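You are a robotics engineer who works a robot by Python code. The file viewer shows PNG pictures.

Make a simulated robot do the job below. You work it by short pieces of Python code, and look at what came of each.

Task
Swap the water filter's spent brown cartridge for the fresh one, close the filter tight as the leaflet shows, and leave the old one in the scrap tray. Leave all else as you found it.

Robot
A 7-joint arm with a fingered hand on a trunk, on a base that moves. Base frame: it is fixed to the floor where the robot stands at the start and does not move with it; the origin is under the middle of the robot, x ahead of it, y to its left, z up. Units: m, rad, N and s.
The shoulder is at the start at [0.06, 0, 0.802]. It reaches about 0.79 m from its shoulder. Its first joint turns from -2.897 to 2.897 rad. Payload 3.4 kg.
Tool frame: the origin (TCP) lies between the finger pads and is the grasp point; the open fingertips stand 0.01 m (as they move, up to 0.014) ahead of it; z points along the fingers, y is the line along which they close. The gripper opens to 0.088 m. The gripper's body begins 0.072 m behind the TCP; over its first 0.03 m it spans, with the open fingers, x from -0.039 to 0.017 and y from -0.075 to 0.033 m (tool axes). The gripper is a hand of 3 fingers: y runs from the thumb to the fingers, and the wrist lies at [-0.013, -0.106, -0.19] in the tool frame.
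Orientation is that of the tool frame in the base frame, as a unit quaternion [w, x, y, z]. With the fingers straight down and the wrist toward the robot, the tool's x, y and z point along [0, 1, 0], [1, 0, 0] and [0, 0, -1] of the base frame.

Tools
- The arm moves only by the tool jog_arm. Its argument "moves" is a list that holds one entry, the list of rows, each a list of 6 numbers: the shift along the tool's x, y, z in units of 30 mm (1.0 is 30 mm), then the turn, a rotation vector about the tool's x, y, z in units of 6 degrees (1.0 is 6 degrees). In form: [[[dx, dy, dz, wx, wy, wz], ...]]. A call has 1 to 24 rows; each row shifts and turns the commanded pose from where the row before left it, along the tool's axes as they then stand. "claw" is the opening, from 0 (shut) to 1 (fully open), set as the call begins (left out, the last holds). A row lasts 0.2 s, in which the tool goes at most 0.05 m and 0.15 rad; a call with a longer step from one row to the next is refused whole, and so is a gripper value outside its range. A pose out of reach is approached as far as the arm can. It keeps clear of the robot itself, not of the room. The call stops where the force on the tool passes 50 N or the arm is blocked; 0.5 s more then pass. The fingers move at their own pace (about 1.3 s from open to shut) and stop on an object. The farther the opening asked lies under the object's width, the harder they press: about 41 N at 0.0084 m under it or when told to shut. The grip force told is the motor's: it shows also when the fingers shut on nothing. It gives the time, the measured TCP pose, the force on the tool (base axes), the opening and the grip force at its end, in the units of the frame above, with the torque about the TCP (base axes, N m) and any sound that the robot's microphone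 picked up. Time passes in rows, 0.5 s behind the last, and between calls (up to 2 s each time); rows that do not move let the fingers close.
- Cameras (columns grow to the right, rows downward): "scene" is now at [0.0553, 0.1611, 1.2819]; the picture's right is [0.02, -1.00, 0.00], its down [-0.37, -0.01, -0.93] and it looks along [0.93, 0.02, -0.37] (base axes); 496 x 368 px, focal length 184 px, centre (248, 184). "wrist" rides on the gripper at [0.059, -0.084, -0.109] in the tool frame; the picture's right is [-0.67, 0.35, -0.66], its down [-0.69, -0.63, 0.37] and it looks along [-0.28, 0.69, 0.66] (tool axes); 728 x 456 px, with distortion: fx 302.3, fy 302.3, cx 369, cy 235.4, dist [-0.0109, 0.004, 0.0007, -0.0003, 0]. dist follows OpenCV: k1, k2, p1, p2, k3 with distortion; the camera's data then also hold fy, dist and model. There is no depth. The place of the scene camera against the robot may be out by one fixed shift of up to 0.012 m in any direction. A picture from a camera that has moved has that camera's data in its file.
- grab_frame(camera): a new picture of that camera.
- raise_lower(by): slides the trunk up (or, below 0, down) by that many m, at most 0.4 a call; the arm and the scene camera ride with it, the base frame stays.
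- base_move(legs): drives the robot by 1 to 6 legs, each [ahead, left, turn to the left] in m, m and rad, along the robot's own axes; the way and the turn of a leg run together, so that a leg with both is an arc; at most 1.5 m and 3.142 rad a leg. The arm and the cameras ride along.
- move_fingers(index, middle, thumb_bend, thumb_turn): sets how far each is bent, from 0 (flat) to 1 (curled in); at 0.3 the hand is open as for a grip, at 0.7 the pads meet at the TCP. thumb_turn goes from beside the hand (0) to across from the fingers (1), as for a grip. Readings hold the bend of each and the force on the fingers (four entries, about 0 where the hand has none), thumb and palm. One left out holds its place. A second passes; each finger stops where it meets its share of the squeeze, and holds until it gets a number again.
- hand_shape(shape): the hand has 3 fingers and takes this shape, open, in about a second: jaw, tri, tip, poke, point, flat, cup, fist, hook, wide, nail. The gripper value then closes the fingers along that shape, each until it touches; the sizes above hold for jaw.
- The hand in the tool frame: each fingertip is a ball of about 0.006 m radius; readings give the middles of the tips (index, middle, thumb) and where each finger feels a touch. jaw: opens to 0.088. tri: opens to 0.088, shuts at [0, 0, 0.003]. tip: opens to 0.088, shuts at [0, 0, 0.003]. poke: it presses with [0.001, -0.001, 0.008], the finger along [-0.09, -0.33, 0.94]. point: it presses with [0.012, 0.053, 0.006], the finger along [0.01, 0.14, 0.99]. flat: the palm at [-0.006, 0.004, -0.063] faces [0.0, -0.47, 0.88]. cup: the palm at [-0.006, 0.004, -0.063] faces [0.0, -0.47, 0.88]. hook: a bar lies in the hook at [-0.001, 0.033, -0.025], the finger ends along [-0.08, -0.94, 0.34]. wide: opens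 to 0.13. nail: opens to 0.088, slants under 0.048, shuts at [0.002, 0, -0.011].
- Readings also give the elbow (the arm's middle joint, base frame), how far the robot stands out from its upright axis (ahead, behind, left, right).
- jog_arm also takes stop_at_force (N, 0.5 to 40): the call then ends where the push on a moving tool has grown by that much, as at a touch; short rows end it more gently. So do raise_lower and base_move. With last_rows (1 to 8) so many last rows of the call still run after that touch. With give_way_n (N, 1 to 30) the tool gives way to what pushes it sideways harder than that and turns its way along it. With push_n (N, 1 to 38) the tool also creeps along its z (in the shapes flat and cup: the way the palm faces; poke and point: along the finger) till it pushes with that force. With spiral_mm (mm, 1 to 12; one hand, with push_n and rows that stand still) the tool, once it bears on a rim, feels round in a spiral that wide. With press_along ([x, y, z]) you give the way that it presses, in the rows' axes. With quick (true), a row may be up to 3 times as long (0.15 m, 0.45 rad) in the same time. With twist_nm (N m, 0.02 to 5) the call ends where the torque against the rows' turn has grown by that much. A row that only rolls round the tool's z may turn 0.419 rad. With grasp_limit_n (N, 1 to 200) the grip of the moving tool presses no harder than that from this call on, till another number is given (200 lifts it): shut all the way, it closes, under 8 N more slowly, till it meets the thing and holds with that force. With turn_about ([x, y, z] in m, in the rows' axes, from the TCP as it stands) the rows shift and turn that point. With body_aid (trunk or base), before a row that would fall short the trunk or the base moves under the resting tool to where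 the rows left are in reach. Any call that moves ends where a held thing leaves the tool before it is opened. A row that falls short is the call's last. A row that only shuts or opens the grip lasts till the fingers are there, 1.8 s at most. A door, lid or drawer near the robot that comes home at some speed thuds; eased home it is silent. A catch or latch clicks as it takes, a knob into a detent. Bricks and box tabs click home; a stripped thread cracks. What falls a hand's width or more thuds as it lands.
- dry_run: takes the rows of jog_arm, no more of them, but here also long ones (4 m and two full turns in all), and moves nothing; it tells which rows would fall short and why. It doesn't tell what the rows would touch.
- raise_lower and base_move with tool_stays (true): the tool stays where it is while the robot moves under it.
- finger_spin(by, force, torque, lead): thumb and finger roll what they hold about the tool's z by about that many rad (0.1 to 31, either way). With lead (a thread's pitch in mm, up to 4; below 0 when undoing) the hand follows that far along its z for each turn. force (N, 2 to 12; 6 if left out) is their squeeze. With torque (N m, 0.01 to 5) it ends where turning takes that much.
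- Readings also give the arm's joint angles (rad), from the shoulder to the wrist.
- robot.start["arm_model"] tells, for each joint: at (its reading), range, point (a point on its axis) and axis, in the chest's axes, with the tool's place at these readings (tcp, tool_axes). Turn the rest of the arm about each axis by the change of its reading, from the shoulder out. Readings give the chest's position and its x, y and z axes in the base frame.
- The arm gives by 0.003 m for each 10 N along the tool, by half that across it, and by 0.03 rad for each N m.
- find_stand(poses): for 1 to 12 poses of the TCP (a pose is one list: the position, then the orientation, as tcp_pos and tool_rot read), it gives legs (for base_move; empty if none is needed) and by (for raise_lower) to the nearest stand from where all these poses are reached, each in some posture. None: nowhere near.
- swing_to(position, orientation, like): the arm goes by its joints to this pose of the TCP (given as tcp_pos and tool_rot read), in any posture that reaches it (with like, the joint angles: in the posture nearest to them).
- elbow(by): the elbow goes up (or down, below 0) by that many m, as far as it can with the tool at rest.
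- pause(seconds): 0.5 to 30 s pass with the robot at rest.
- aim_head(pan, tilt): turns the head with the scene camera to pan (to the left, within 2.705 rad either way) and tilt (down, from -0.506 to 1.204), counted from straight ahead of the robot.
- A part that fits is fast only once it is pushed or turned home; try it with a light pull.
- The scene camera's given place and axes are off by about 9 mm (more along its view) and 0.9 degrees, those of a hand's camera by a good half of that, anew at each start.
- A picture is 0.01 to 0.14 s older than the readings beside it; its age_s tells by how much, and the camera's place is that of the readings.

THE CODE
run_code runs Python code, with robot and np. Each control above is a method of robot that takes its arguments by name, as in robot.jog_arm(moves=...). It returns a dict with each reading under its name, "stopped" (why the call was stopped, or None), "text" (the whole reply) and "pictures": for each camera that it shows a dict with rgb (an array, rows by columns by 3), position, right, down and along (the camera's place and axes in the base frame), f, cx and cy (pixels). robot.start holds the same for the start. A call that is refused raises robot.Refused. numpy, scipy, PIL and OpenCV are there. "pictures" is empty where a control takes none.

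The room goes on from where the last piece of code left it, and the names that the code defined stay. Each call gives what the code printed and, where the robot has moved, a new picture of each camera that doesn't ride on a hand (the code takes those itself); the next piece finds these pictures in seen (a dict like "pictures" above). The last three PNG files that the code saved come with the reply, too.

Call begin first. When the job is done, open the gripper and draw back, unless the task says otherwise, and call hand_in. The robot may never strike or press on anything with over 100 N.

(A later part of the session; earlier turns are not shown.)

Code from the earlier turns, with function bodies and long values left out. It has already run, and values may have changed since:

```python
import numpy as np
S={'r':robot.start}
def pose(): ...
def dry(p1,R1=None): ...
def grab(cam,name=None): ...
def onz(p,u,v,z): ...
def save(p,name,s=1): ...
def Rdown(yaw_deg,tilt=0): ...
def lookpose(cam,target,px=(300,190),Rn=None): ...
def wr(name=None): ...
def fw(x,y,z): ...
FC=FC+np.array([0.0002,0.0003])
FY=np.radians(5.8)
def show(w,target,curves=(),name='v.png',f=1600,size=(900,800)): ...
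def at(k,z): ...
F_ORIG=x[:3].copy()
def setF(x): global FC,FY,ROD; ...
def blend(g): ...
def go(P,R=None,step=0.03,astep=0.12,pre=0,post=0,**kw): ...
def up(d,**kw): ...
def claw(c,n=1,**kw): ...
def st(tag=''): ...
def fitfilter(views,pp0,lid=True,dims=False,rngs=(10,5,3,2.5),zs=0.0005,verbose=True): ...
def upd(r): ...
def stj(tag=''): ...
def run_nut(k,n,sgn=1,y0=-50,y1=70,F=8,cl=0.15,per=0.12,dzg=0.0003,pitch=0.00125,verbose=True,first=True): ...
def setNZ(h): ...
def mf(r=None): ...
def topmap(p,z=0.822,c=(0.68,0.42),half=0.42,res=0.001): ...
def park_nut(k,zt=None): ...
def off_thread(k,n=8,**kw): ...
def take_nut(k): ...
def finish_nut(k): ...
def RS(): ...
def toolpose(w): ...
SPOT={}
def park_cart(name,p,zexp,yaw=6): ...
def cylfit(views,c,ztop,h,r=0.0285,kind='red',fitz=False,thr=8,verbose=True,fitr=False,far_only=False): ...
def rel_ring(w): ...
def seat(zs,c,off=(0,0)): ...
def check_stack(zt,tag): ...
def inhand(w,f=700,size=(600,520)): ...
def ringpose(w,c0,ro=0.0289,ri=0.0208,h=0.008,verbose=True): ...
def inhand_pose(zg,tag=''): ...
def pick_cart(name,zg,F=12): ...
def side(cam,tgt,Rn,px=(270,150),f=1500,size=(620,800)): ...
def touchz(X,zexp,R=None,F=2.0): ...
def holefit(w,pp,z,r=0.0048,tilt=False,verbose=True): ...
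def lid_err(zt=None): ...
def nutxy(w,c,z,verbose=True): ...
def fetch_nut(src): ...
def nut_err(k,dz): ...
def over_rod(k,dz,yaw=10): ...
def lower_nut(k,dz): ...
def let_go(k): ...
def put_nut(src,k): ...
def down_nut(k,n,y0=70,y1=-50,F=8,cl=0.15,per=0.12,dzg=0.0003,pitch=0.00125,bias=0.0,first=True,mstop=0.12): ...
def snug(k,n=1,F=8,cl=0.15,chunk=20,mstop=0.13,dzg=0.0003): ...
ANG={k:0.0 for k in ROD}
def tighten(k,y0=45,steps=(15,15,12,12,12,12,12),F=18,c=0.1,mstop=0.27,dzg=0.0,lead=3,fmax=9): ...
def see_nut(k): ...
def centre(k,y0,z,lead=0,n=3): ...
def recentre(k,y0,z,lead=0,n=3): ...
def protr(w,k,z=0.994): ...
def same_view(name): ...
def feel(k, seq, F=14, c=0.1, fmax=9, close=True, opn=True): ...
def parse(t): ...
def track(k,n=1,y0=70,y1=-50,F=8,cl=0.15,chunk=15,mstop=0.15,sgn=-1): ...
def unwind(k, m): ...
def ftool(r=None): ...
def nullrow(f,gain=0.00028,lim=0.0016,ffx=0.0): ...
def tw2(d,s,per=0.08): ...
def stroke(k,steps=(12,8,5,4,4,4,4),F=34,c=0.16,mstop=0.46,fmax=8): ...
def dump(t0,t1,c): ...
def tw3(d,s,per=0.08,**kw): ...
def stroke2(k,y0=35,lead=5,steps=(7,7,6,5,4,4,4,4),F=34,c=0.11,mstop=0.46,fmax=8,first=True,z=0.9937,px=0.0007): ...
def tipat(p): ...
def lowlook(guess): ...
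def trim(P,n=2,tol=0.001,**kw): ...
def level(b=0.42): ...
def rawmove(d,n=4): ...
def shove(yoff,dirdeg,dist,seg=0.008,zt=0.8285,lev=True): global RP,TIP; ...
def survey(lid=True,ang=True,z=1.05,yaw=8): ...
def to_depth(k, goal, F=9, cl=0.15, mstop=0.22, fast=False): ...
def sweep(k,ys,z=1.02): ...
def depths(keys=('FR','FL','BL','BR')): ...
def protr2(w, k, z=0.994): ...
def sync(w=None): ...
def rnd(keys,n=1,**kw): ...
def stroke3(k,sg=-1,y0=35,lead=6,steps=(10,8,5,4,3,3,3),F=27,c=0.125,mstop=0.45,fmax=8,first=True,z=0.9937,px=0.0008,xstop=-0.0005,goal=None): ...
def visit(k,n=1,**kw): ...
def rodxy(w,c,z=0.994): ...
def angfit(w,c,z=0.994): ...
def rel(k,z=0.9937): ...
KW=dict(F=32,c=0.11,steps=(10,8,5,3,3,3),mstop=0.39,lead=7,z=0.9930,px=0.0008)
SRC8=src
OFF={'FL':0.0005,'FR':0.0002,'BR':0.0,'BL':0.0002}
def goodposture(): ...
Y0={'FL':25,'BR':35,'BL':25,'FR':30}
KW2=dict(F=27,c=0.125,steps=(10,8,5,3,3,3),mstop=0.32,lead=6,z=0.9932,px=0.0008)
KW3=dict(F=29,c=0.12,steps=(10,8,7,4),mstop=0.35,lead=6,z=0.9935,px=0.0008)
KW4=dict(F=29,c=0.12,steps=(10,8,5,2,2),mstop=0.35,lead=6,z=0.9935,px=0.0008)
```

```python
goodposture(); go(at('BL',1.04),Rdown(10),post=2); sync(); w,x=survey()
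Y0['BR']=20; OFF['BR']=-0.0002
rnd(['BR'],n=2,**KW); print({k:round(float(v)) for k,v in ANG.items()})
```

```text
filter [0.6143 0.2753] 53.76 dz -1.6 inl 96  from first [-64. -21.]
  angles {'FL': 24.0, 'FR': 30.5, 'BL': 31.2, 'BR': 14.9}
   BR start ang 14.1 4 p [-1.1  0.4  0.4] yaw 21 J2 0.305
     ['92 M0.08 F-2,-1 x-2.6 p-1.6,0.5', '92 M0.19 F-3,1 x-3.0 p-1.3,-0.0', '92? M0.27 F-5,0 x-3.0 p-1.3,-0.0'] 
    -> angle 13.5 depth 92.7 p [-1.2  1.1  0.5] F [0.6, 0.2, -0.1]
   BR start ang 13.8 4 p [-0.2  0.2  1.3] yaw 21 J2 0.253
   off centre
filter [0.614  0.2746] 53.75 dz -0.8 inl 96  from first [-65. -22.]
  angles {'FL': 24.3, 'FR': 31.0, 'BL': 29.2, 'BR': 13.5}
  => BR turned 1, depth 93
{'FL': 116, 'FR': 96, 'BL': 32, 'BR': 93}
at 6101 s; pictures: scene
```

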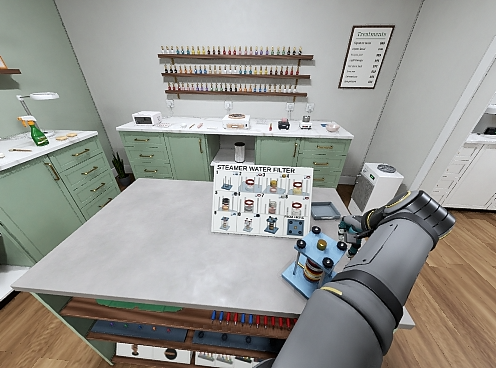

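```python
src=SRC8.replace("f[0]<-4.5","f[0]<-6").replace("abs(p[0]-OFF[k])>0.0012","abs(p[0]-OFF[k])>0.0008").replace("p[2]>0.0012","p[2]>0.0015"); SRC9=src; exec(src)
OFF['BR']=0.0001
rnd(['BR'],n=3,**KW); print({k:round(float(v)) for k,v in ANG.items()})
```

```text
BR start ang 13.9 4 p [-0.  -0.5  0.4] yaw 21 J2 0.045
     ['94 M0.17 F2,-2 x-3.9 p2.5,-1.0', '94 M0.16 F-1,0 x-2.9 p-2.0,1.0', '95 M0.29 F-4,0 x-3.7 p-1.3,0.2', '94 M0.33 F-5,2 x-3.7 p-2.1,0.3', '95 M0.36 F-6,0 x-3.7 p-2.2,-0.4', '95? M0.39 F-4,-0 x4.7 p-2.2,-0.4'] 
    -> angle 5.8 depth 101.5 p [-1.3  0.2 -0.3] F [0.6, -0.6, 0.6]
filter [0.6139 0.2749] 53.85 dz -0.7 inl 100  from first [-65. -22.]
  angles {'FL': 24.2, 'FR': 31.9, 'BL': 30.8, 'BR': 5.7}
  => BR turned 8, depth 101
{'FL': 116, 'FR': 96, 'BL': 32, 'BR': 101}
at 6121 s; pictures: scene
```

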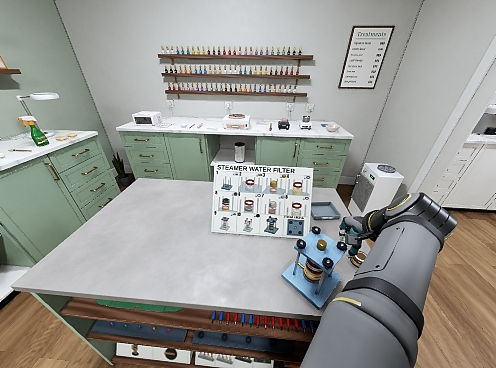

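```python
go([0.55,0.24,1.10],Rdown(7))
r=upd(robot.base_move(legs=[[-0.17,0,0]])); blend(1); sync(); stj('base')
go([0.44,0.17,1.0],Rdown(45,20),step=0.025,post=1); sync()
TIP=level(); RP=Rdown(np.degrees(FY),24); dry(tipat(fw(-0.09,0.048,0.8285)),RP)
w,x=lowlook([*FC,FY]); show(w,at(x,0.87),name='a.png',f=500,size=(900,800))
```

```text
base t 6123.7  p [0.3802, 0.2216, 1.0982] yaw 7.1 F [-0.6, -0.3, 0.0] M [0.01, 0.01, 0.02] gap 0.039 ff [0.1, 0.0, 0.0]
      J [-1.768, 0.625, -2.564, 1.843, 0.799, 1.372, -0.792] chest [0.0049, 0.2361, 0.952] None
  tips [[4.8, 36.1, 3.0], [-9.0, 36.3, 3.3], [41.2, 41.2, -34.9]] [0.42, 0.42, 0.78, 0.16]
every row is in reach
fingertips at the last pose, as now bent (base frame): [[0.517, 0.235, 0.827], [0.529, 0.228, 0.827], [0.482, 0.248, 0.864]]
  filter [0.6128 0.2744] 53.7 83
at 6132 s; pictures: scene, a.png
```

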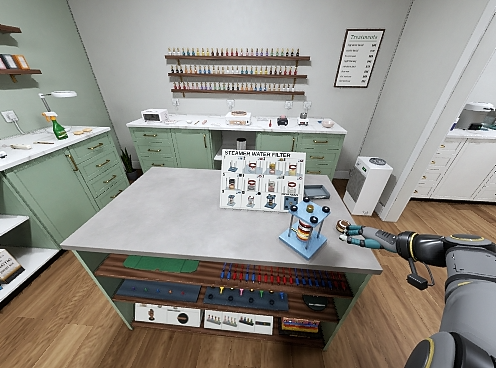

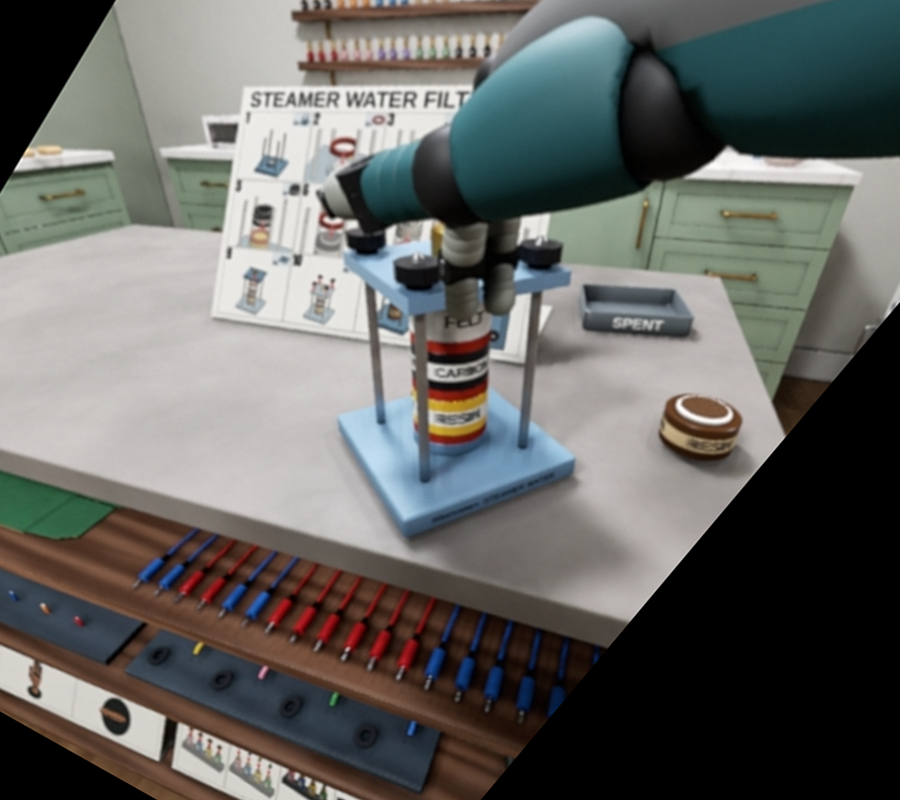

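```python
setF(np.r_[0.5*(x[:2]+FC),x[2]])
shove(0.055,44,0.034,lev=False)
def refind(guesses):
    w=wr(); best=None
    for g in guesses:
        try: x=fitfilter([w],list(g),lid=False,rngs=(14,9,5,3,2.5),verbose=False)
        except Exception: continue
        if best is None or S['inl']>best[0]: best=(S['inl'],x)
    x=best[1]; print('  filter',x[:2].round(4),round(np.degrees(x[2]),1),best[0],'from first',((x[:2]-F_ORIG[:2])*1000).round(1),round(np.degrees(x[2]-F_ORIG[2]),1))
    c=np.array([at(x,0.8358)+0.073*np.sqrt(2)*np.array([np.cos(x[2]+np.pi/4+i*np.pi/2),np.sin(x[2]+np.pi/4+i*np.pi/2),0]) for i in range(5)])
    show(w,at(x,0.87),[c],name='a.png',f=500,size=(900,800)); return w,x
def guesses(dirdeg): 
    u=np.array([np.cos(np.radians(dirdeg)),np.sin(np.radians(dirdeg))]); return [(*(FC+u*s),FY-np.radians(a)) for s in (0.012,0.022,0.032) for a in (5,12,19,26)]
w,x=refind(guesses(44))
```

```text
trim 2 [-0.4 -0.5 -0.7]
   adv -1.6 tipz 828.3 F [-2.6 -2.5  1.5] ff [0.0, 3.8]
   adv -0.8 tipz 830.4 F [-12.4 -10.6   5.8] ff [0.4, 17.8]
   adv 4.2 tipz 829.6 F [-22.1 -17.7   8.9] ff [0.1, 30.0]
   adv 13.7 tipz 831.1 F [-19.3 -17.2   7.4] ff [0.2, 26.3]
   adv 21.5 tipz 830.8 F [-18.  -16.5   6. ] ff [0.1, 25.2]
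   adv 27.3 tipz 833.2 F [-21.1 -17.9  11.1] ff [4.0, 26.5]
   adv 36.1 tipz 831.0 F [-18.2 -13.8   7. ] ff [0.0, 26.1]
  filter [0.6368 0.2897] 41.5 88 from first [-42.   -6.9] 34.6
at 6160 s; pictures: scene, a.png
```

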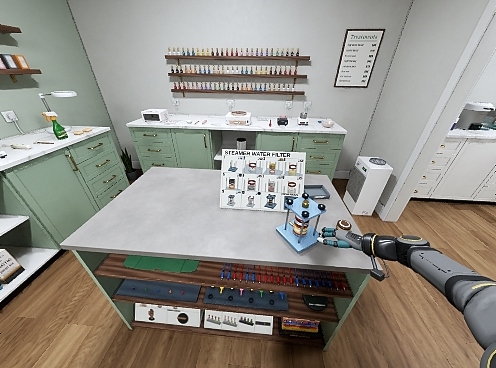

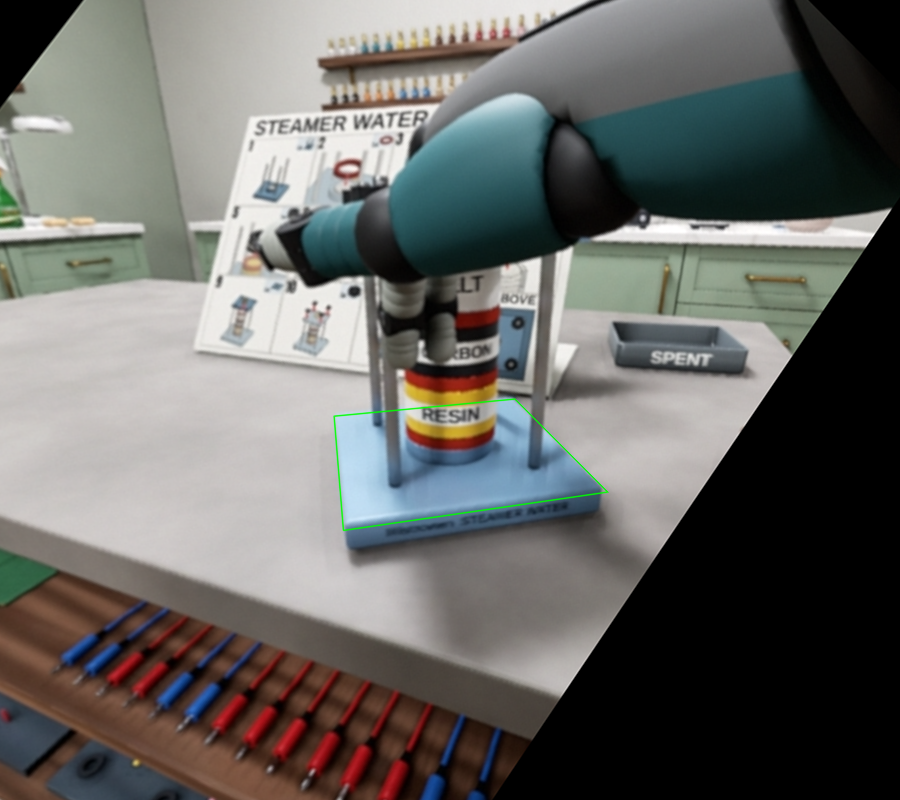

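```python
setF(x[:3]); d=np.degrees(FY)+2
shove(0.063,d,0.036)
w,x=refind(guesses(d))
```

```text
tips [[6.1, 36.1, 3.9], [-9.3, 36.5, 4.2], [41.9, 40.5, -33.8]] [0.42, 0.42, 0.74, 0.16]
  trim 1 [0.2 0.8 0.3]
   adv -3.3 tipz 827.8 F [-2.8 -1.5  0.5] ff [0.1, 2.1]
   adv -1.0 tipz 831.0 F [-12.7 -10.8   2.9] ff [0.7, 16.6]
   adv 11.8 tipz 830.1 F [-20.6 -11.3   5.6] ff [1.8, 23.7]
   adv 11.1 tipz 832.5 F [-22.5 -14.9  14.6] ff [6.7, 24.0]
   adv 21.5 tipz 830.9 F [-21.4 -13.3  13.1] ff [12.0, 18.2]
   adv 27.3 tipz 831.5 F [-19.8 -12.4  11.7] ff [11.8, 17.5]
   adv 37.5 tipz 832.9 F [-19.6 -10.6  10.8] ff [11.6, 16.0]
  filter [0.6568 0.298 ] 26.2 66 from first [-21.9   1.4] 19.3
at 6191 s; pictures: scene, a.png
```

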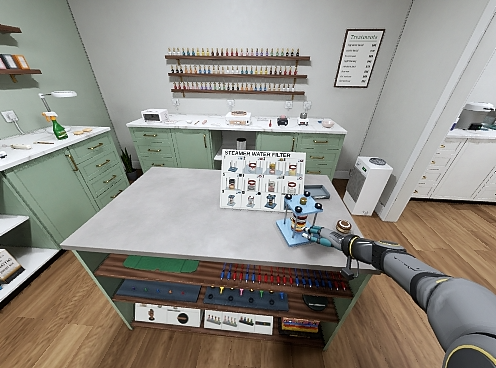

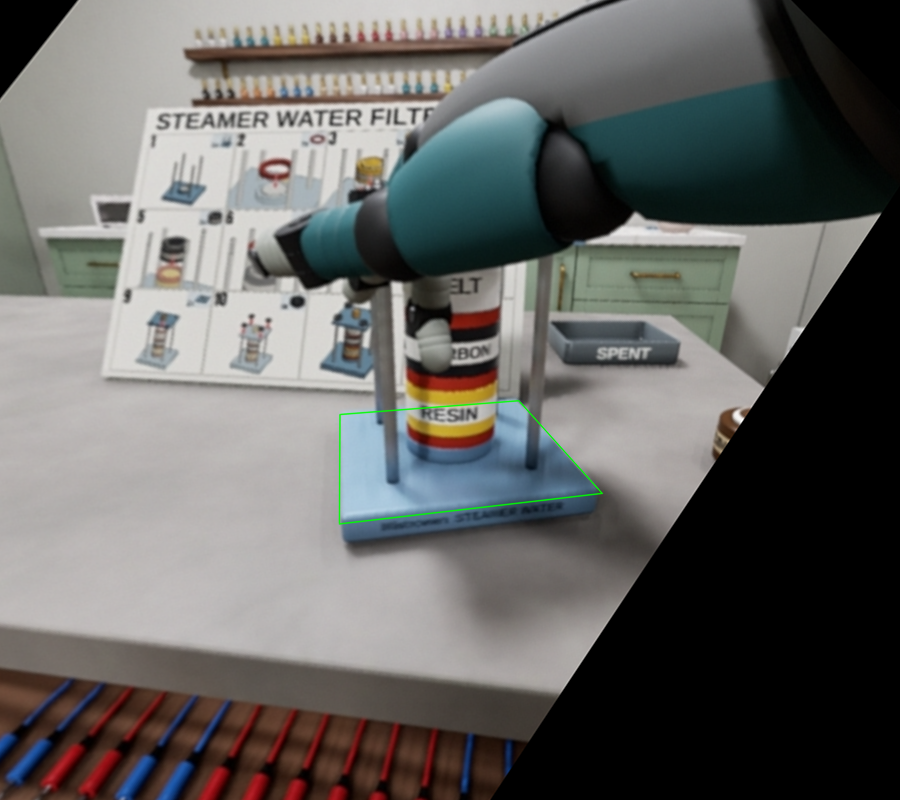

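```python
import inspect
print(x)
setF(x[:3])
print(FC,np.degrees(FY),F_ORIG)
r=S['r']; print({k:v for k,v in r.items() if k not in('pictures','text')})
```

```text
[ 6.56845732e-01  2.98006102e-01  4.57809534e-01 -6.03732111e-04
  7.28857119e-02  8.35774981e-01  8.23793691e-01  5.57875309e-02
  9.80226016e-01  9.69265592e-01]
[0.65684573 0.2980061 ] 26.230554135828765 [0.67879556 0.29663255 0.12076069]
{'stopped': None, 'time_s': 6191.4, 'tcp_pos': [0.4968, 0.2544, 0.9294], 'tool_rot': [0.084, 0.402, 0.892, 0.19], 'ft_force': [0.2, -0.6, -0.2], 'mean force': [-0.51, -0.4, 1.06], 'moment': [0.01, 0.02, 0.02], 'finger_gap': 0.0339, 'finger_force': 0.0, 'shape': 'fingers', 'bend': [0.16, 0.46, 0.74, 0.21], 'finger forces': [0.1, 0.0, 0.0, 0.0, 0.0, 0.1], 'fingertips': [[0.0104, 0.0652, -0.0066], [-0.009, 0.0328, 0.0014], [0.0419, 0.0405, -0.0338]], 'joint angles': [-1.583, -0.185, -1.983, 2.096, 1.22, 0.768, -1.918], 'elbow': [0.103, 0.1838, 1.2042], "joints allow a turn about the tool's z of": [4.189, -2.793], 'trunk travel left (down, up)': [-0.424, 0.166], 'robot x, y, heading': [0.0054, 0.2353, 0.12], 'stands out': [0.541, 0.262, 0.267, 0.275], 'chest position': [0.0061, 0.2357, 0.9506], 'chest axes': [[0.9936, 0.1127, 0.0005], [-0.1127, 0.9936, -0.0003], [-0.0005, 0.0003, 1.0]], 'head pan, tilt': [0.101, 0.55], 'stops so far': '1, the hardest at 50 N'}
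at 6191 s; pictures: none, as the robot has not moved
```

```python
d=np.degrees(FY)+2
shove(0.063,d,0.034)
w,x=refind(guesses(d)); print(x[:2],np.degrees(x[2]), 'off mm',np.linalg.norm(x[:2]-F_ORIG[:2])*1000, np.degrees(x[2]-F_ORIG[2]))
```

```text
tips [[4.6, 36.3, 2.5], [-8.9, 37.1, 3.3], [41.9, 40.5, -33.8]] [0.42, 0.42, 0.74, 0.2]
  trim 1 [0.2 0.4 0.9]
   adv -1.7 tipz 827.7 F [-3.1  0.5  0.5] ff [0.0, 3.1]
   adv -0.3 tipz 830.3 F [-18.1  -7.7   4.5] ff [0.1, 19.8]
   adv 7.6 tipz 830.6 F [-20.3  -5.1  10.9] ff [0.0, 24.1]
   adv 12.1 tipz 832.0 F [-23.5  -7.1  11.8] ff [8.4, 21.8]
   adv 17.7 tipz 832.1 F [-26.8  -8.3  12.8] ff [11.6, 13.0]
   adv 26.9 tipz 831.9 F [-24.1  -5.7  13.5] ff [13.5, 17.3]
   adv 36.7 tipz 831.9 F [-24.3  -3.8  11.2] ff [12.0, 17.5]
  filter [0.677  0.3007] 11.3 74 from first [-1.8  4.1] 4.4
[0.67703762 0.30068608] 11.335723773771242 off mm 4.418310890491525 4.416645846367337
at 6224 s; pictures: scene, a.png
```

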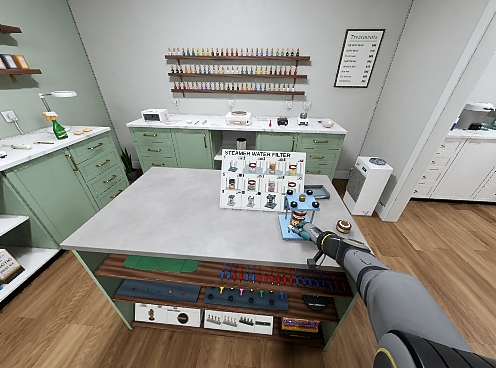

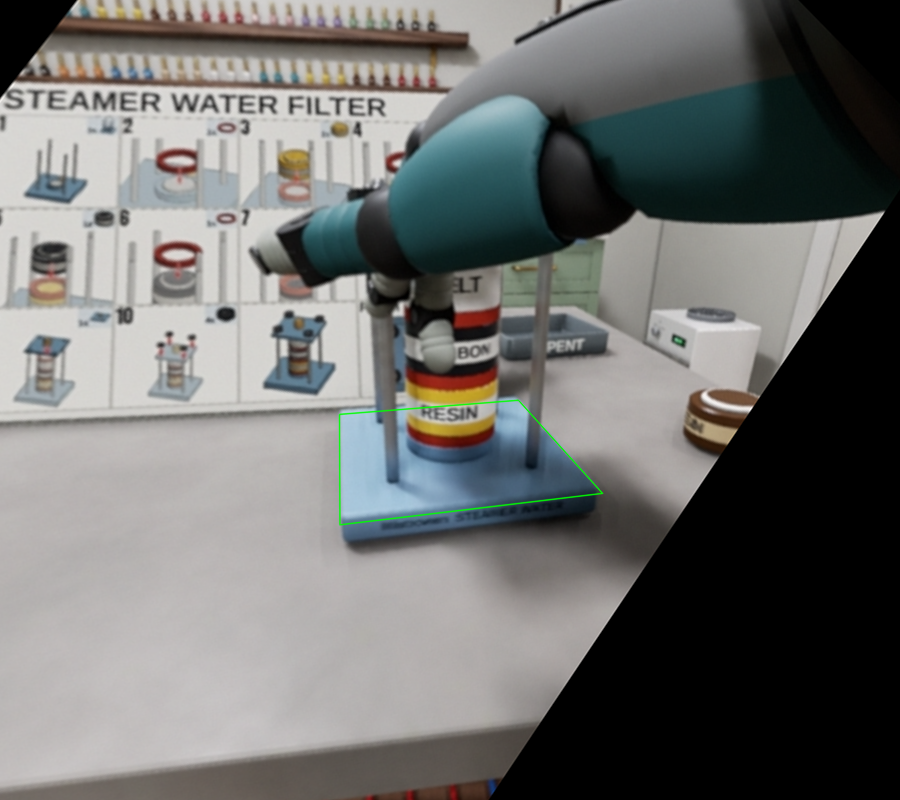

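```python
setF(x[:3])
P,R=pose(); print(P)
up(1.10-P[2]); st()
upd(robot.hand_shape(shape='tip')); claw(0.45,3); st()
print(S['r']['robot x, y, heading'])
upd(robot.base_move(legs=[[0.170,0,0]])); blend(1); sync(); st()
print(S['r']['robot x, y, heading'], S['r']['stopped'])
```

```text
[0.5128 0.3007 0.9304]
  (off cmd by [-3.6 -1.2 -1.8] )
 t 6225.3  p [0.5096, 0.2976, 1.098] yaw 26.1 F [0.3, -0.1, 0.4] M [-0.01, 0.01, 0.02] gap 0.0372 ff [0.1, 0.0, 0.0]
 t 6228.4  p [0.5109, 0.297, 1.099] yaw 26.1 F  [-0.07, 0.09, 0.01] M [0.0, -0.01, 0.02] gap 0.0398 ff [0.0, 0.1, 0.0]
[0.0054, 0.2353, 0.12]
 t 6230.0  p [0.6835, 0.316, 1.099] yaw 25.9 F [-0.4, 0.7, 0.1] M [0.04, -0.01, 0.02] gap 0.0398 ff [0.0, 0.0, 0.0]
[0.1791, 0.2588, 0.112] None
at 6230 s; pictures: scene
```

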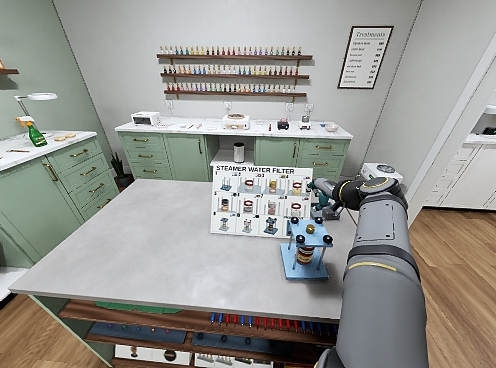

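```python
goodposture(); st()
res=survey(); print(res)
print(FC,np.degrees(FY),ANG,KW)
```

```text
t 6230.0  p [0.6835, 0.316, 1.099] yaw 25.9 F [-0.4, 0.7, 0.1] M [0.04, -0.01, 0.02] gap 0.0398 ff [0.0, 0.0, 0.0]
filter [0.6768 0.3009] 11.12 dz -1.3 inl 92  from first [-2.  4.]
  angles {'FL': 23.7, 'FR': 30.4, 'BL': 31.6, 'BR': 6.9}
({'position': array([0.53875896, 0.30956079, 1.15283376]), 'right': array([ 0.43822233, -0.61440487,  0.65610048]), 'down': array([-0.52260888, -0.76802599, -0.37015677]), 'along': array([ 0.73132834, -0.18067298, -0.65765959]), 'f': 302.3, 'cx': 369.0, 'cy': 235.4, 'fy': 302.3, 'dist': array([-0.0109,  0.004 ,  0.0007, -0.0003,  0.    ]), 'model': 'radial', 'age_s': 0.05, 'rgb': array([[[197, 194, 193],
        [198, 195, 193],
        [201, 198, 195],
        ...,
        [176, 173, 168],
        [177, 174, 168],
        [178, 174, 168]],

       [[198, 194, 193],
        [199, 196, 194],
        [198, 195, 192],
        ...,
        [176, 173, 168],
        [177, 174, 168],
        [176, 172, 167]],

       [[198, 195, 193],
        [198, 195, 194],
        [199, 195, 194],
        ...,
        [176, 173, 168],
        [175, 172, 167],
        [173, 170, 165]],

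       ...,

       [[172, 169, 166],
        [173, 170, 168],
        [173, 168, 167],
        ...,
        [ 14,  14,  13],
        [ 14,  13,  12],
        [ 14,  13,  12]],

       [[173, 170, 168],
        [173, 169, 167],
        [173, 168, 166],
        ...,
        [ 13,  13,  12],
        [ 14,  14,  12],
        [ 16,  15,  13]],

       [[174, 170, 168],
        [173, 169, 166],
        [171, 167, 165],
        ...,
        [ 13,  12,  11],
        [ 16,  15,  13],
        [ 16,  14,  12]]], shape=(456, 728, 3), dtype=uint8), 'tcp': (array([0.6327, 0.259 , 1.0492]), array([[-0.13833767,  0.99038397, -0.00150973],
       [ 0.99038397,  0.13833968,  0.00131351],
       [ 0.00150973, -0.00131351, -0.999998  ]]))}, array([ 0.67684582,  0.30086388,  0.19415497, -0.00127467,  0.07288571,
        0.83577498,  0.82379369,  0.05578753,  0.98022602,  0.96926559]))
[0.67694172 0.30077498] 11.229992064701078 {'FL': np.float64(116.4833333333334), 'FR': np.float64(96.2), 'BL': np.float64(31.77499999999999), 'BR': np.float64(101.22499999999982)} {'F': 32, 'c': 0.11, 'steps': (10, 8, 5, 3, 3, 3), 'mstop': 0.39, 'lead': 7, 'z': 0.993, 'px': 0.0008}
at 6232 s; pictures: scene
```

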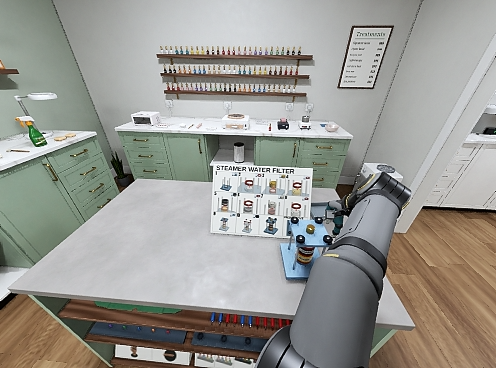

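```python
_=rnd(['BR'],n=1,**KW)
print(ANG)
```

```text
BR start ang 5.6 4 p [-0.  -0.3 -0.4] yaw 6 J2 0.442
     ['102 M0.08 F3,-0 x-3.5 p0.7,0.0', '101 M0.21 F2,-0 x-4.9 p2.0,-0.3', '101 M0.34 F1,-0 x-6.2 p1.8,-0.0', '101? M0.39 F1,0 x-5.2 p1.8,-0.0'] 
    -> angle 0.6 depth 106.2 p [ 1.8 -0.3 -0.1] F [0.1, -0.1, -0.3]
filter [0.6774 0.3014] 11.03 dz -1.0 inl 83  from first [-1.  5.]
  angles {'FL': 23.8, 'FR': 30.5, 'BL': 30.2, 'BR': 1.4}
  => BR turned 6, depth 107
{'FL': np.float64(116.4833333333334), 'FR': np.float64(96.2), 'BL': np.float64(31.77499999999999), 'BR': np.float64(106.72499999999982)}
at 6250 s; pictures: scene
```

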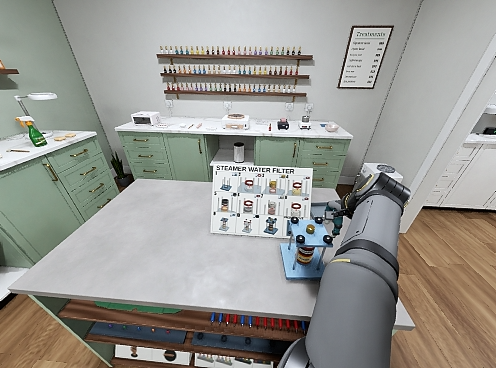

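```python
_=rnd(['BR'],n=1,**KW)
print(ANG)
```

```text
(off cmd by [ 1.2 -3.8 -0.8] )
   BR start ang 0.6 4 p [ 1.1 -0.4 -0.1] yaw 36 J2 -0.482
   off centre
filter [0.6773 0.3011] 11.03 dz -0.9 inl 91  from first [-2.  5.]
  angles {'FL': 23.5, 'FR': 28.2, 'BL': 30.5, 'BR': 1.9}
  => BR turned -0, depth 106
{'FL': np.float64(116.4833333333334), 'FR': np.float64(96.2), 'BL': np.float64(31.77499999999999), 'BR': np.float64(106.22499999999982)}
at 6262 s; pictures: scene
```

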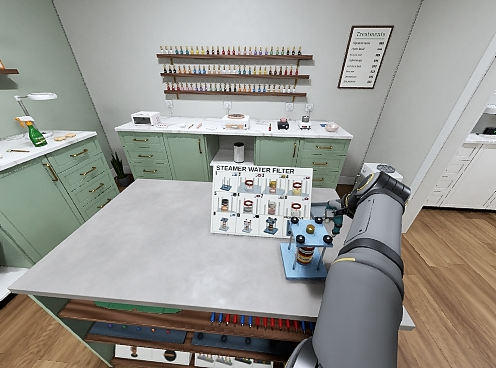

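```python
print(Y0,OFF)
_=rnd(['BR'],n=1,**KW)
print(ANG)
```

```text
{'FL': 25, 'BR': 20, 'BL': 25, 'FR': 30} {'FL': 0.0005, 'FR': 0.0002, 'BR': 0.0001, 'BL': 0.0002}
   BR start ang 0.5 4 p [-0.3  0.1  0.3] yaw 36 J2 -0.49
     ['107 M0.07 F1,0 x-3.6 p1.6,-0.4', '106 M0.17 F3,1 x-4.8 p1.5,-0.0', '107 M0.32 F2,1 x-4.8 p1.6,0.1', '107? M0.46 F2,-0 x-5.0 p1.6,0.1'] 
    -> angle 0.5 depth 106.2 p [0.6 1.2 0.2] F [0.1, -0.3, -0.5]
filter [0.6769 0.3006] 11.21 dz -2.3 inl 92  from first [-2.  4.]
  angles {'FL': 24.5, 'FR': 28.4, 'BL': 29.6, 'BR': 1.5}
  => BR turned 0, depth 107
{'FL': np.float64(116.4833333333334), 'FR': np.float64(96.2), 'BL': np.float64(31.77499999999999), 'BR': np.float64(106.62499999999983)}
at 6281 s; pictures: scene
```

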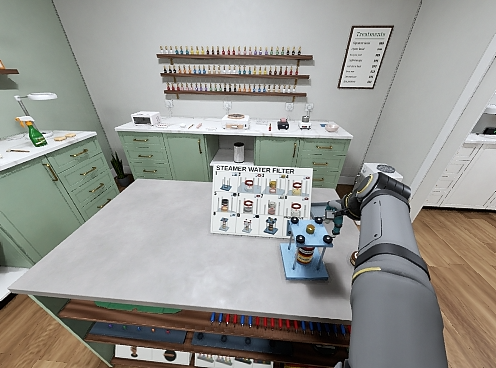

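```python
_=rnd(['FL'],n=1,**KW)
print(ANG)
```

```text
FL start ang 23.9 4 p [0.8 0.6 0.1] yaw 24 J2 0.368
     ['116 M0.06 F3,0 x-4.2 p1.6,0.4', '116 M0.31 F4,0 x-4.8 p2.2,0.6', '116? M0.39 F2,-3 x-4.6 p2.2,0.6'] 
    -> angle 22.6 depth 117.8 p [0.9 1.  1.2] F [0.2, 0.2, 0.5]
filter [0.6776 0.3011] 10.96 dz -1.9 inl 88  from first [-1.  4.]
  angles {'FL': 22.2, 'FR': 30.0, 'BL': 30.7, 'BR': 1.7}
  => FL turned 2, depth 119
{'FL': np.float64(118.7833333333334), 'FR': np.float64(96.2), 'BL': np.float64(31.77499999999999), 'BR': np.float64(106.62499999999983)}
at 6299 s; pictures: scene
```

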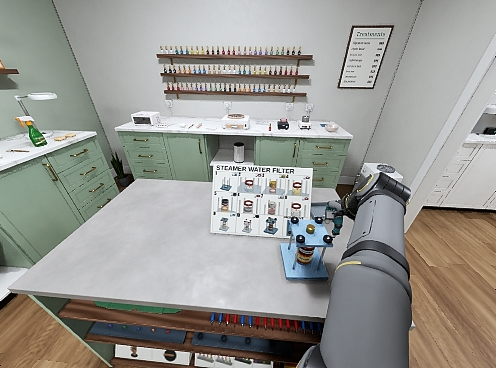

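```python
K2=dict(KW); K2['mstop']=0.41
_=rnd(['FL'],n=1,**K2)
print(ANG)
```

```text
FL start ang 23.0 4 p [-0.7  0.6  1.6] yaw 23 J2 0.389
   off centre
  (off cmd by [ 2.7 -0.4  3.1] )
filter [0.6775 0.3006] 11.01 dz -0.2 inl 101  from first [-1.  4.]
  angles {'FL': 22.4, 'FR': 30.3, 'BL': 31.1, 'BR': 0.7}
  sync [ 2.6 -0.2  2.4]
  => FL turned -0, depth 119
{'FL': np.float64(118.5833333333334), 'FR': np.float64(96.2), 'BL': np.float64(31.77499999999999), 'BR': np.float64(106.62499999999983)}
at 6310 s; pictures: scene
```

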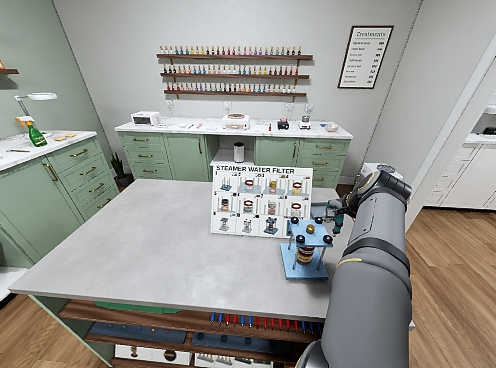

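```python
_=rnd(['FL'],n=1,**K2)
print(ANG)
```

```text
FL start ang 22.1 4 p [-0.  -0.2 -0. ] yaw 22 J2 0.396
     ['119 M0.08 F4,0 x-4.1 p1.3,0.7', '118 M0.24 F3,-1 x-4.9 p2.3,-0.3', '119 M0.38 F1,1 x-6.0 p2.6,-0.2', '119? M0.29 F-9,1 x0.5 p2.6,-0.2'] 
    -> angle None depth 118.9 p [-3.8  0.5  0.2] F [0.8, -0.6, 0.0]
filter [0.6759 0.3132] -0.66 dz -2.0 inl 86 from first place [-3. 17.]
  angles {'FL': 17.9, 'FR': 28.6, 'BL': 32.2, 'BR': 1.3}
  => FL turned 4, depth 123
{'FL': np.float64(123.0833333333334), 'FR': np.float64(96.2), 'BL': np.float64(31.77499999999999), 'BR': np.float64(106.62499999999983)}
at 6329 s; pictures: scene
```

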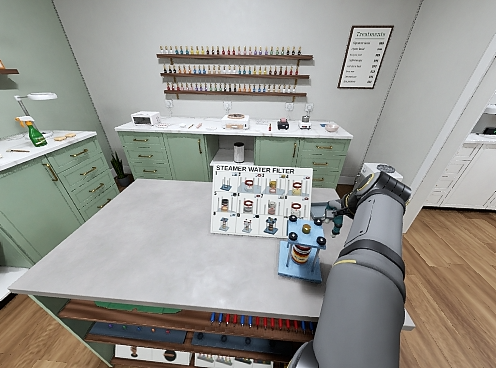

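```python
res=survey()
_=rnd(['FL'],n=1,**KW)
print(ANG)
```

```text
filter [0.6761 0.3128] -0.69 dz -1.8 inl 87  from first [-3. 16.]
  angles {'FL': 19.3, 'FR': 31.5, 'BL': 32.0, 'BR': 35.8}
   FL start ang 18.8 4 p [-0.4  0.   0.3] yaw 7 J2 0.586
   off centre
filter [0.6768 0.3138] -0.7 dz -1.2 inl 80  from first [-2. 17.]
  angles {'FL': 19.2, 'FR': 29.7, 'BL': 31.5, 'BR': 34.8}
  => FL turned 0, depth 123
{'FL': np.float64(123.1833333333334), 'FR': np.float64(96.2), 'BL': np.float64(31.77499999999999), 'BR': np.float64(106.62499999999983)}
at 6341 s; pictures: scene
```

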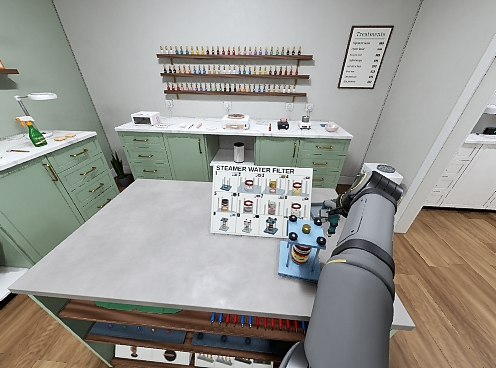

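```python
_=rnd(['FL'],n=1,**KW)
print(ANG)
```

```text
FL start ang 18.4 4 p [ 1.  -0.6 -0.2] yaw 6 J2 0.595
     ['123 M0.08 F0,-2 x-3.8 p1.2,1.2', '123 M0.23 F2,-1 x-5.0 p1.6,0.9', '123? M0.40 F4,2 x-5.6 p1.6,0.9'] 
    -> angle 18.6 depth 122.9 p [ 1.6 -1.4  0.9] F [0.3, -0.5, -0.3]
filter [0.6754 0.3128] -0.72 dz -1.1 inl 83  from first [-3. 16.]
  angles {'FL': 18.7, 'FR': 29.2, 'BL': 32.1, 'BR': 1.3}
  => FL turned 0, depth 124
{'FL': np.float64(123.6833333333334), 'FR': np.float64(96.2), 'BL': np.float64(31.77499999999999), 'BR': np.float64(106.62499999999983)}
at 6359 s; pictures: scene
```

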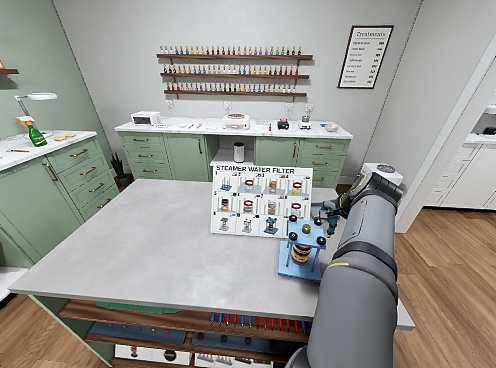

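```python
P,R=pose()
go(np.array([P[0],P[1],1.12])); 
Pl,Rl=np.array([0.70,0.10,1.10]),Rdown(8)
go(Pl,Rl,post=3); st()
w1=wr('w1.png')
print(w1['position'],w1['along'])
print(SPOT)
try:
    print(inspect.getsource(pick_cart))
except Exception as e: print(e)
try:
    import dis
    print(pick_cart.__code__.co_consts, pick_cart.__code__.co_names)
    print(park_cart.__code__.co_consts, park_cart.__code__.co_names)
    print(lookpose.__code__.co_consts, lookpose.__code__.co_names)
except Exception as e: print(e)
```

```text
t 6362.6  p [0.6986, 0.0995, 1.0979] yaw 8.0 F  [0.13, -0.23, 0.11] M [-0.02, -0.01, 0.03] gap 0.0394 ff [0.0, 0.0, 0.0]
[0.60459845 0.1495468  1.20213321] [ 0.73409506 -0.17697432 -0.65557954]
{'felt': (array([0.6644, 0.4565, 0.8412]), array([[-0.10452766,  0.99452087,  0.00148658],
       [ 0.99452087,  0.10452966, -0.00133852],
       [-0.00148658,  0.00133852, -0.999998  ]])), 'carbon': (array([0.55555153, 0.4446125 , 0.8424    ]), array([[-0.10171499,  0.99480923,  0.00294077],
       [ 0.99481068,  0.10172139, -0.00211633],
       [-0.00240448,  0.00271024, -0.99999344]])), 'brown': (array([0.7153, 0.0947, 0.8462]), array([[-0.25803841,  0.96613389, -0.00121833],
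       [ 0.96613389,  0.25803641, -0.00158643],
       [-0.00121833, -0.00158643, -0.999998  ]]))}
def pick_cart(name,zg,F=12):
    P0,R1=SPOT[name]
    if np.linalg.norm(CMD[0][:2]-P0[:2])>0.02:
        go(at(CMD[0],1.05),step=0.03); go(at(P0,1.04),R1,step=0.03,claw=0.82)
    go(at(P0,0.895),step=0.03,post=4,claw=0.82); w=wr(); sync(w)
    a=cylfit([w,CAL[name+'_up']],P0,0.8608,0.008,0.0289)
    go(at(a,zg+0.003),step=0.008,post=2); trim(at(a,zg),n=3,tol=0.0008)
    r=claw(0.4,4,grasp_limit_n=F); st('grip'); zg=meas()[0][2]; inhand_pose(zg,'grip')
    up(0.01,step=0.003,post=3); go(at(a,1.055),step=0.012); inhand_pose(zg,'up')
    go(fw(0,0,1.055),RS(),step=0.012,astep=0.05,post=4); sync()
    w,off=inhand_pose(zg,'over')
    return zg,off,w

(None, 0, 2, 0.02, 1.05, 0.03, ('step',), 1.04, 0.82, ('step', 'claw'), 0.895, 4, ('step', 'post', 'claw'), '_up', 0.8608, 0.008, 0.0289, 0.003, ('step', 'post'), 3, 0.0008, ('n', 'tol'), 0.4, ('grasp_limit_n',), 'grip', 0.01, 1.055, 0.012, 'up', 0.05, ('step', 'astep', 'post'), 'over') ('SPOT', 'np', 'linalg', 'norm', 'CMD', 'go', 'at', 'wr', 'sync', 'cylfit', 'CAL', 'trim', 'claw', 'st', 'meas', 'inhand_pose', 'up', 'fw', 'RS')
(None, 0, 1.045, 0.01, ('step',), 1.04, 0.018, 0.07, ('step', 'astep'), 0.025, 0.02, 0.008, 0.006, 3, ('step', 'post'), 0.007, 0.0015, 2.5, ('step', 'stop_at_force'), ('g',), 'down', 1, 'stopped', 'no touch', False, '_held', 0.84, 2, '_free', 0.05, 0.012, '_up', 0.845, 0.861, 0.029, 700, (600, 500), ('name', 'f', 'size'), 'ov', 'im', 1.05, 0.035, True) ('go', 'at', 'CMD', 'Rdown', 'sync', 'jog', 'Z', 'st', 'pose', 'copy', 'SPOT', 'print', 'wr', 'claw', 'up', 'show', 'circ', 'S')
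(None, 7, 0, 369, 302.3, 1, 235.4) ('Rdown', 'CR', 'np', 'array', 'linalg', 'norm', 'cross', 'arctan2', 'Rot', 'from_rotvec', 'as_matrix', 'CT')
at 6363 s; pictures: scene
```

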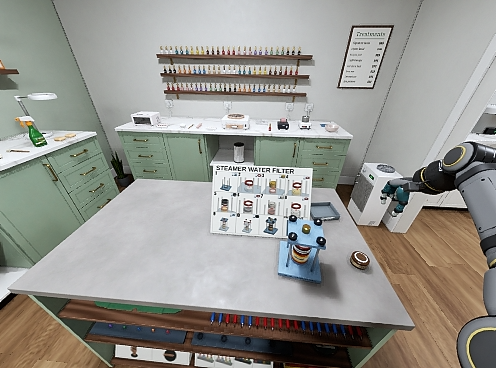

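```python
save(w1,'w1.png')
sc=grab('scene')
from PIL import Image
a=Image.fromarray(sc['rgb']).crop((260,150,420,310)).resize((960,960),Image.BICUBIC); a.save('sc.png')
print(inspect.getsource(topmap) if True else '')
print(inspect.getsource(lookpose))
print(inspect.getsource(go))
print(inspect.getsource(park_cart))
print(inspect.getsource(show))
```

```text
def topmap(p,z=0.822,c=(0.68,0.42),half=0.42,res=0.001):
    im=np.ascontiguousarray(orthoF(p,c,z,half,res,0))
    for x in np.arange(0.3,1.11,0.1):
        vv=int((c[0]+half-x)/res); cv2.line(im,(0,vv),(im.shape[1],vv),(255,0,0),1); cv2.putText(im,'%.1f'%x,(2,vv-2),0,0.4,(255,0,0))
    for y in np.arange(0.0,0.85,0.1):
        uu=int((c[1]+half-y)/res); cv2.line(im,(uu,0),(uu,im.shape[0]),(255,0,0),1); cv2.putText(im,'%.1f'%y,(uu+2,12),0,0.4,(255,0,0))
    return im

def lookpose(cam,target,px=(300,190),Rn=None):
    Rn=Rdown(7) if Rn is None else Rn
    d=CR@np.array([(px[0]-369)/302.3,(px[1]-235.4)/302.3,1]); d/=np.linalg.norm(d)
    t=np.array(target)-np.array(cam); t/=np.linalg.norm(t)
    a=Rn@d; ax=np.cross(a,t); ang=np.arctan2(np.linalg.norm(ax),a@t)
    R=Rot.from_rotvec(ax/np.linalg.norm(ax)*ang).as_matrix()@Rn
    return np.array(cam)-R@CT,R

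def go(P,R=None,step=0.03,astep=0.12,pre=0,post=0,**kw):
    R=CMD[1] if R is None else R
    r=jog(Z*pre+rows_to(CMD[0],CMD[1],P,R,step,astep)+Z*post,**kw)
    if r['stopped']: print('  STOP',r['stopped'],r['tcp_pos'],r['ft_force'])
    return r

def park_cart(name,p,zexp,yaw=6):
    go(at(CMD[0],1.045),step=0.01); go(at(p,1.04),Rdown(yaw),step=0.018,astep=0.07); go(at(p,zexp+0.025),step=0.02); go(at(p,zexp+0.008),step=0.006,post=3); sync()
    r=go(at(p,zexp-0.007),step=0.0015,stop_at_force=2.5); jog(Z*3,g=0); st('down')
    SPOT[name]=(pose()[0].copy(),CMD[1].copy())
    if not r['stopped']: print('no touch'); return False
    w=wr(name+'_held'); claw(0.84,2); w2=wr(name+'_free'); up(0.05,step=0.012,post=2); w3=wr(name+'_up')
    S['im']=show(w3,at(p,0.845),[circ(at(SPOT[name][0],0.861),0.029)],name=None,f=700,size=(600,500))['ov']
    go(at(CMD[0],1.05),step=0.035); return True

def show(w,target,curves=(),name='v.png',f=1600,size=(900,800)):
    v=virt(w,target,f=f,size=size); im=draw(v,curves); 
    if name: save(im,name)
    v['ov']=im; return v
at 6363 s; pictures: w1.png, sc.png
```

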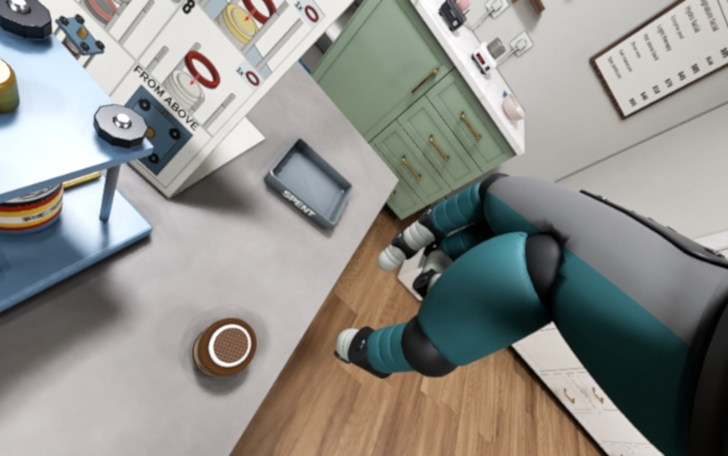

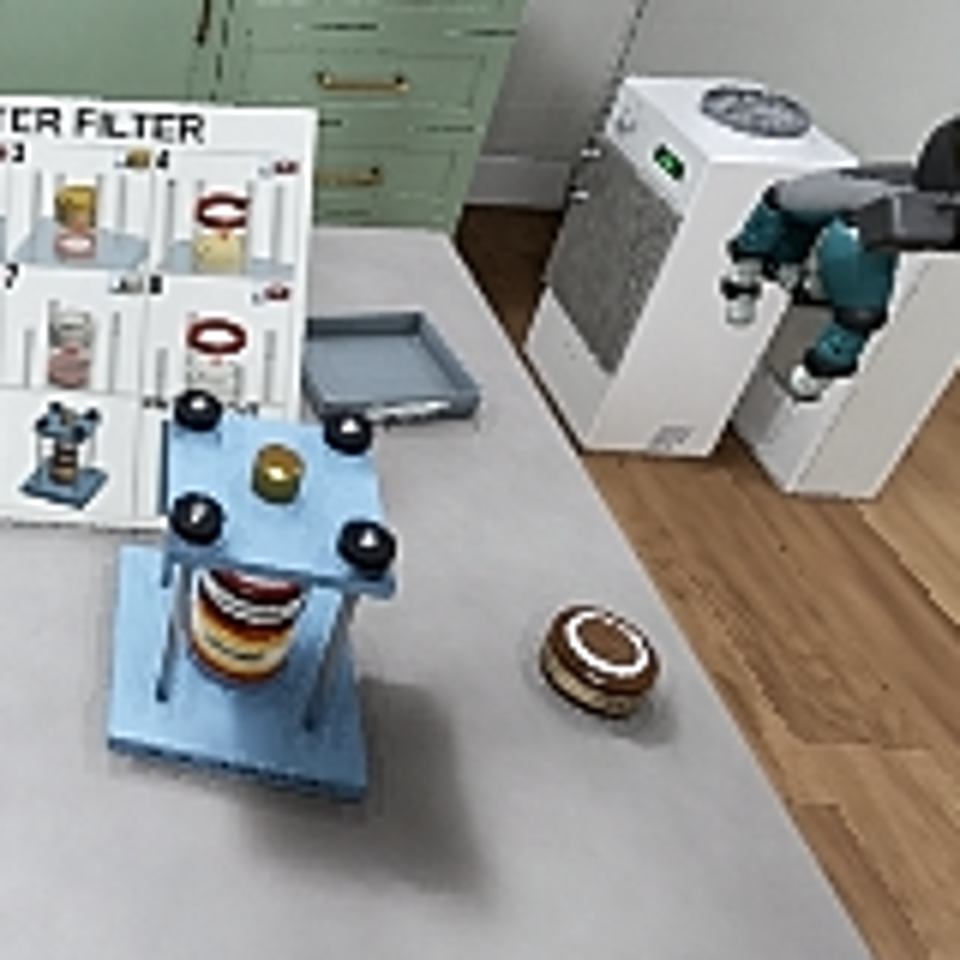

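```python
v=show(w1,np.array([0.99,0.17,0.83]),name='t.png',f=1600,size=(900,700))
v2=show(w1,np.array([0.80,0.31,0.87]),name='l.png',f=1400,size=(900,800))
for uv in [(230,455),(300,340),(399,180),(298,62),(168,198),(265,140)]:
    print(uv,onz(w1,uv[0],uv[1],0.82))
im=topmap(w1,z=0.822,c=(0.85,0.2),half=0.4); save(im,'m.png')
```

```text
(230, 455) [0.65218669 0.00895378 0.82      ]
(300, 340) [0.79026364 0.02596507 0.82      ]
(399, 180) [1.2438333  0.07836484 0.82      ]
(298, 62) [1.20267879 0.41362928 0.82      ]
(168, 198) [0.78967263 0.26979755 0.82      ]
(265, 140) [0.9789649  0.28889328 0.82      ]
at 6363 s; pictures: t.png, l.png, m.png
```

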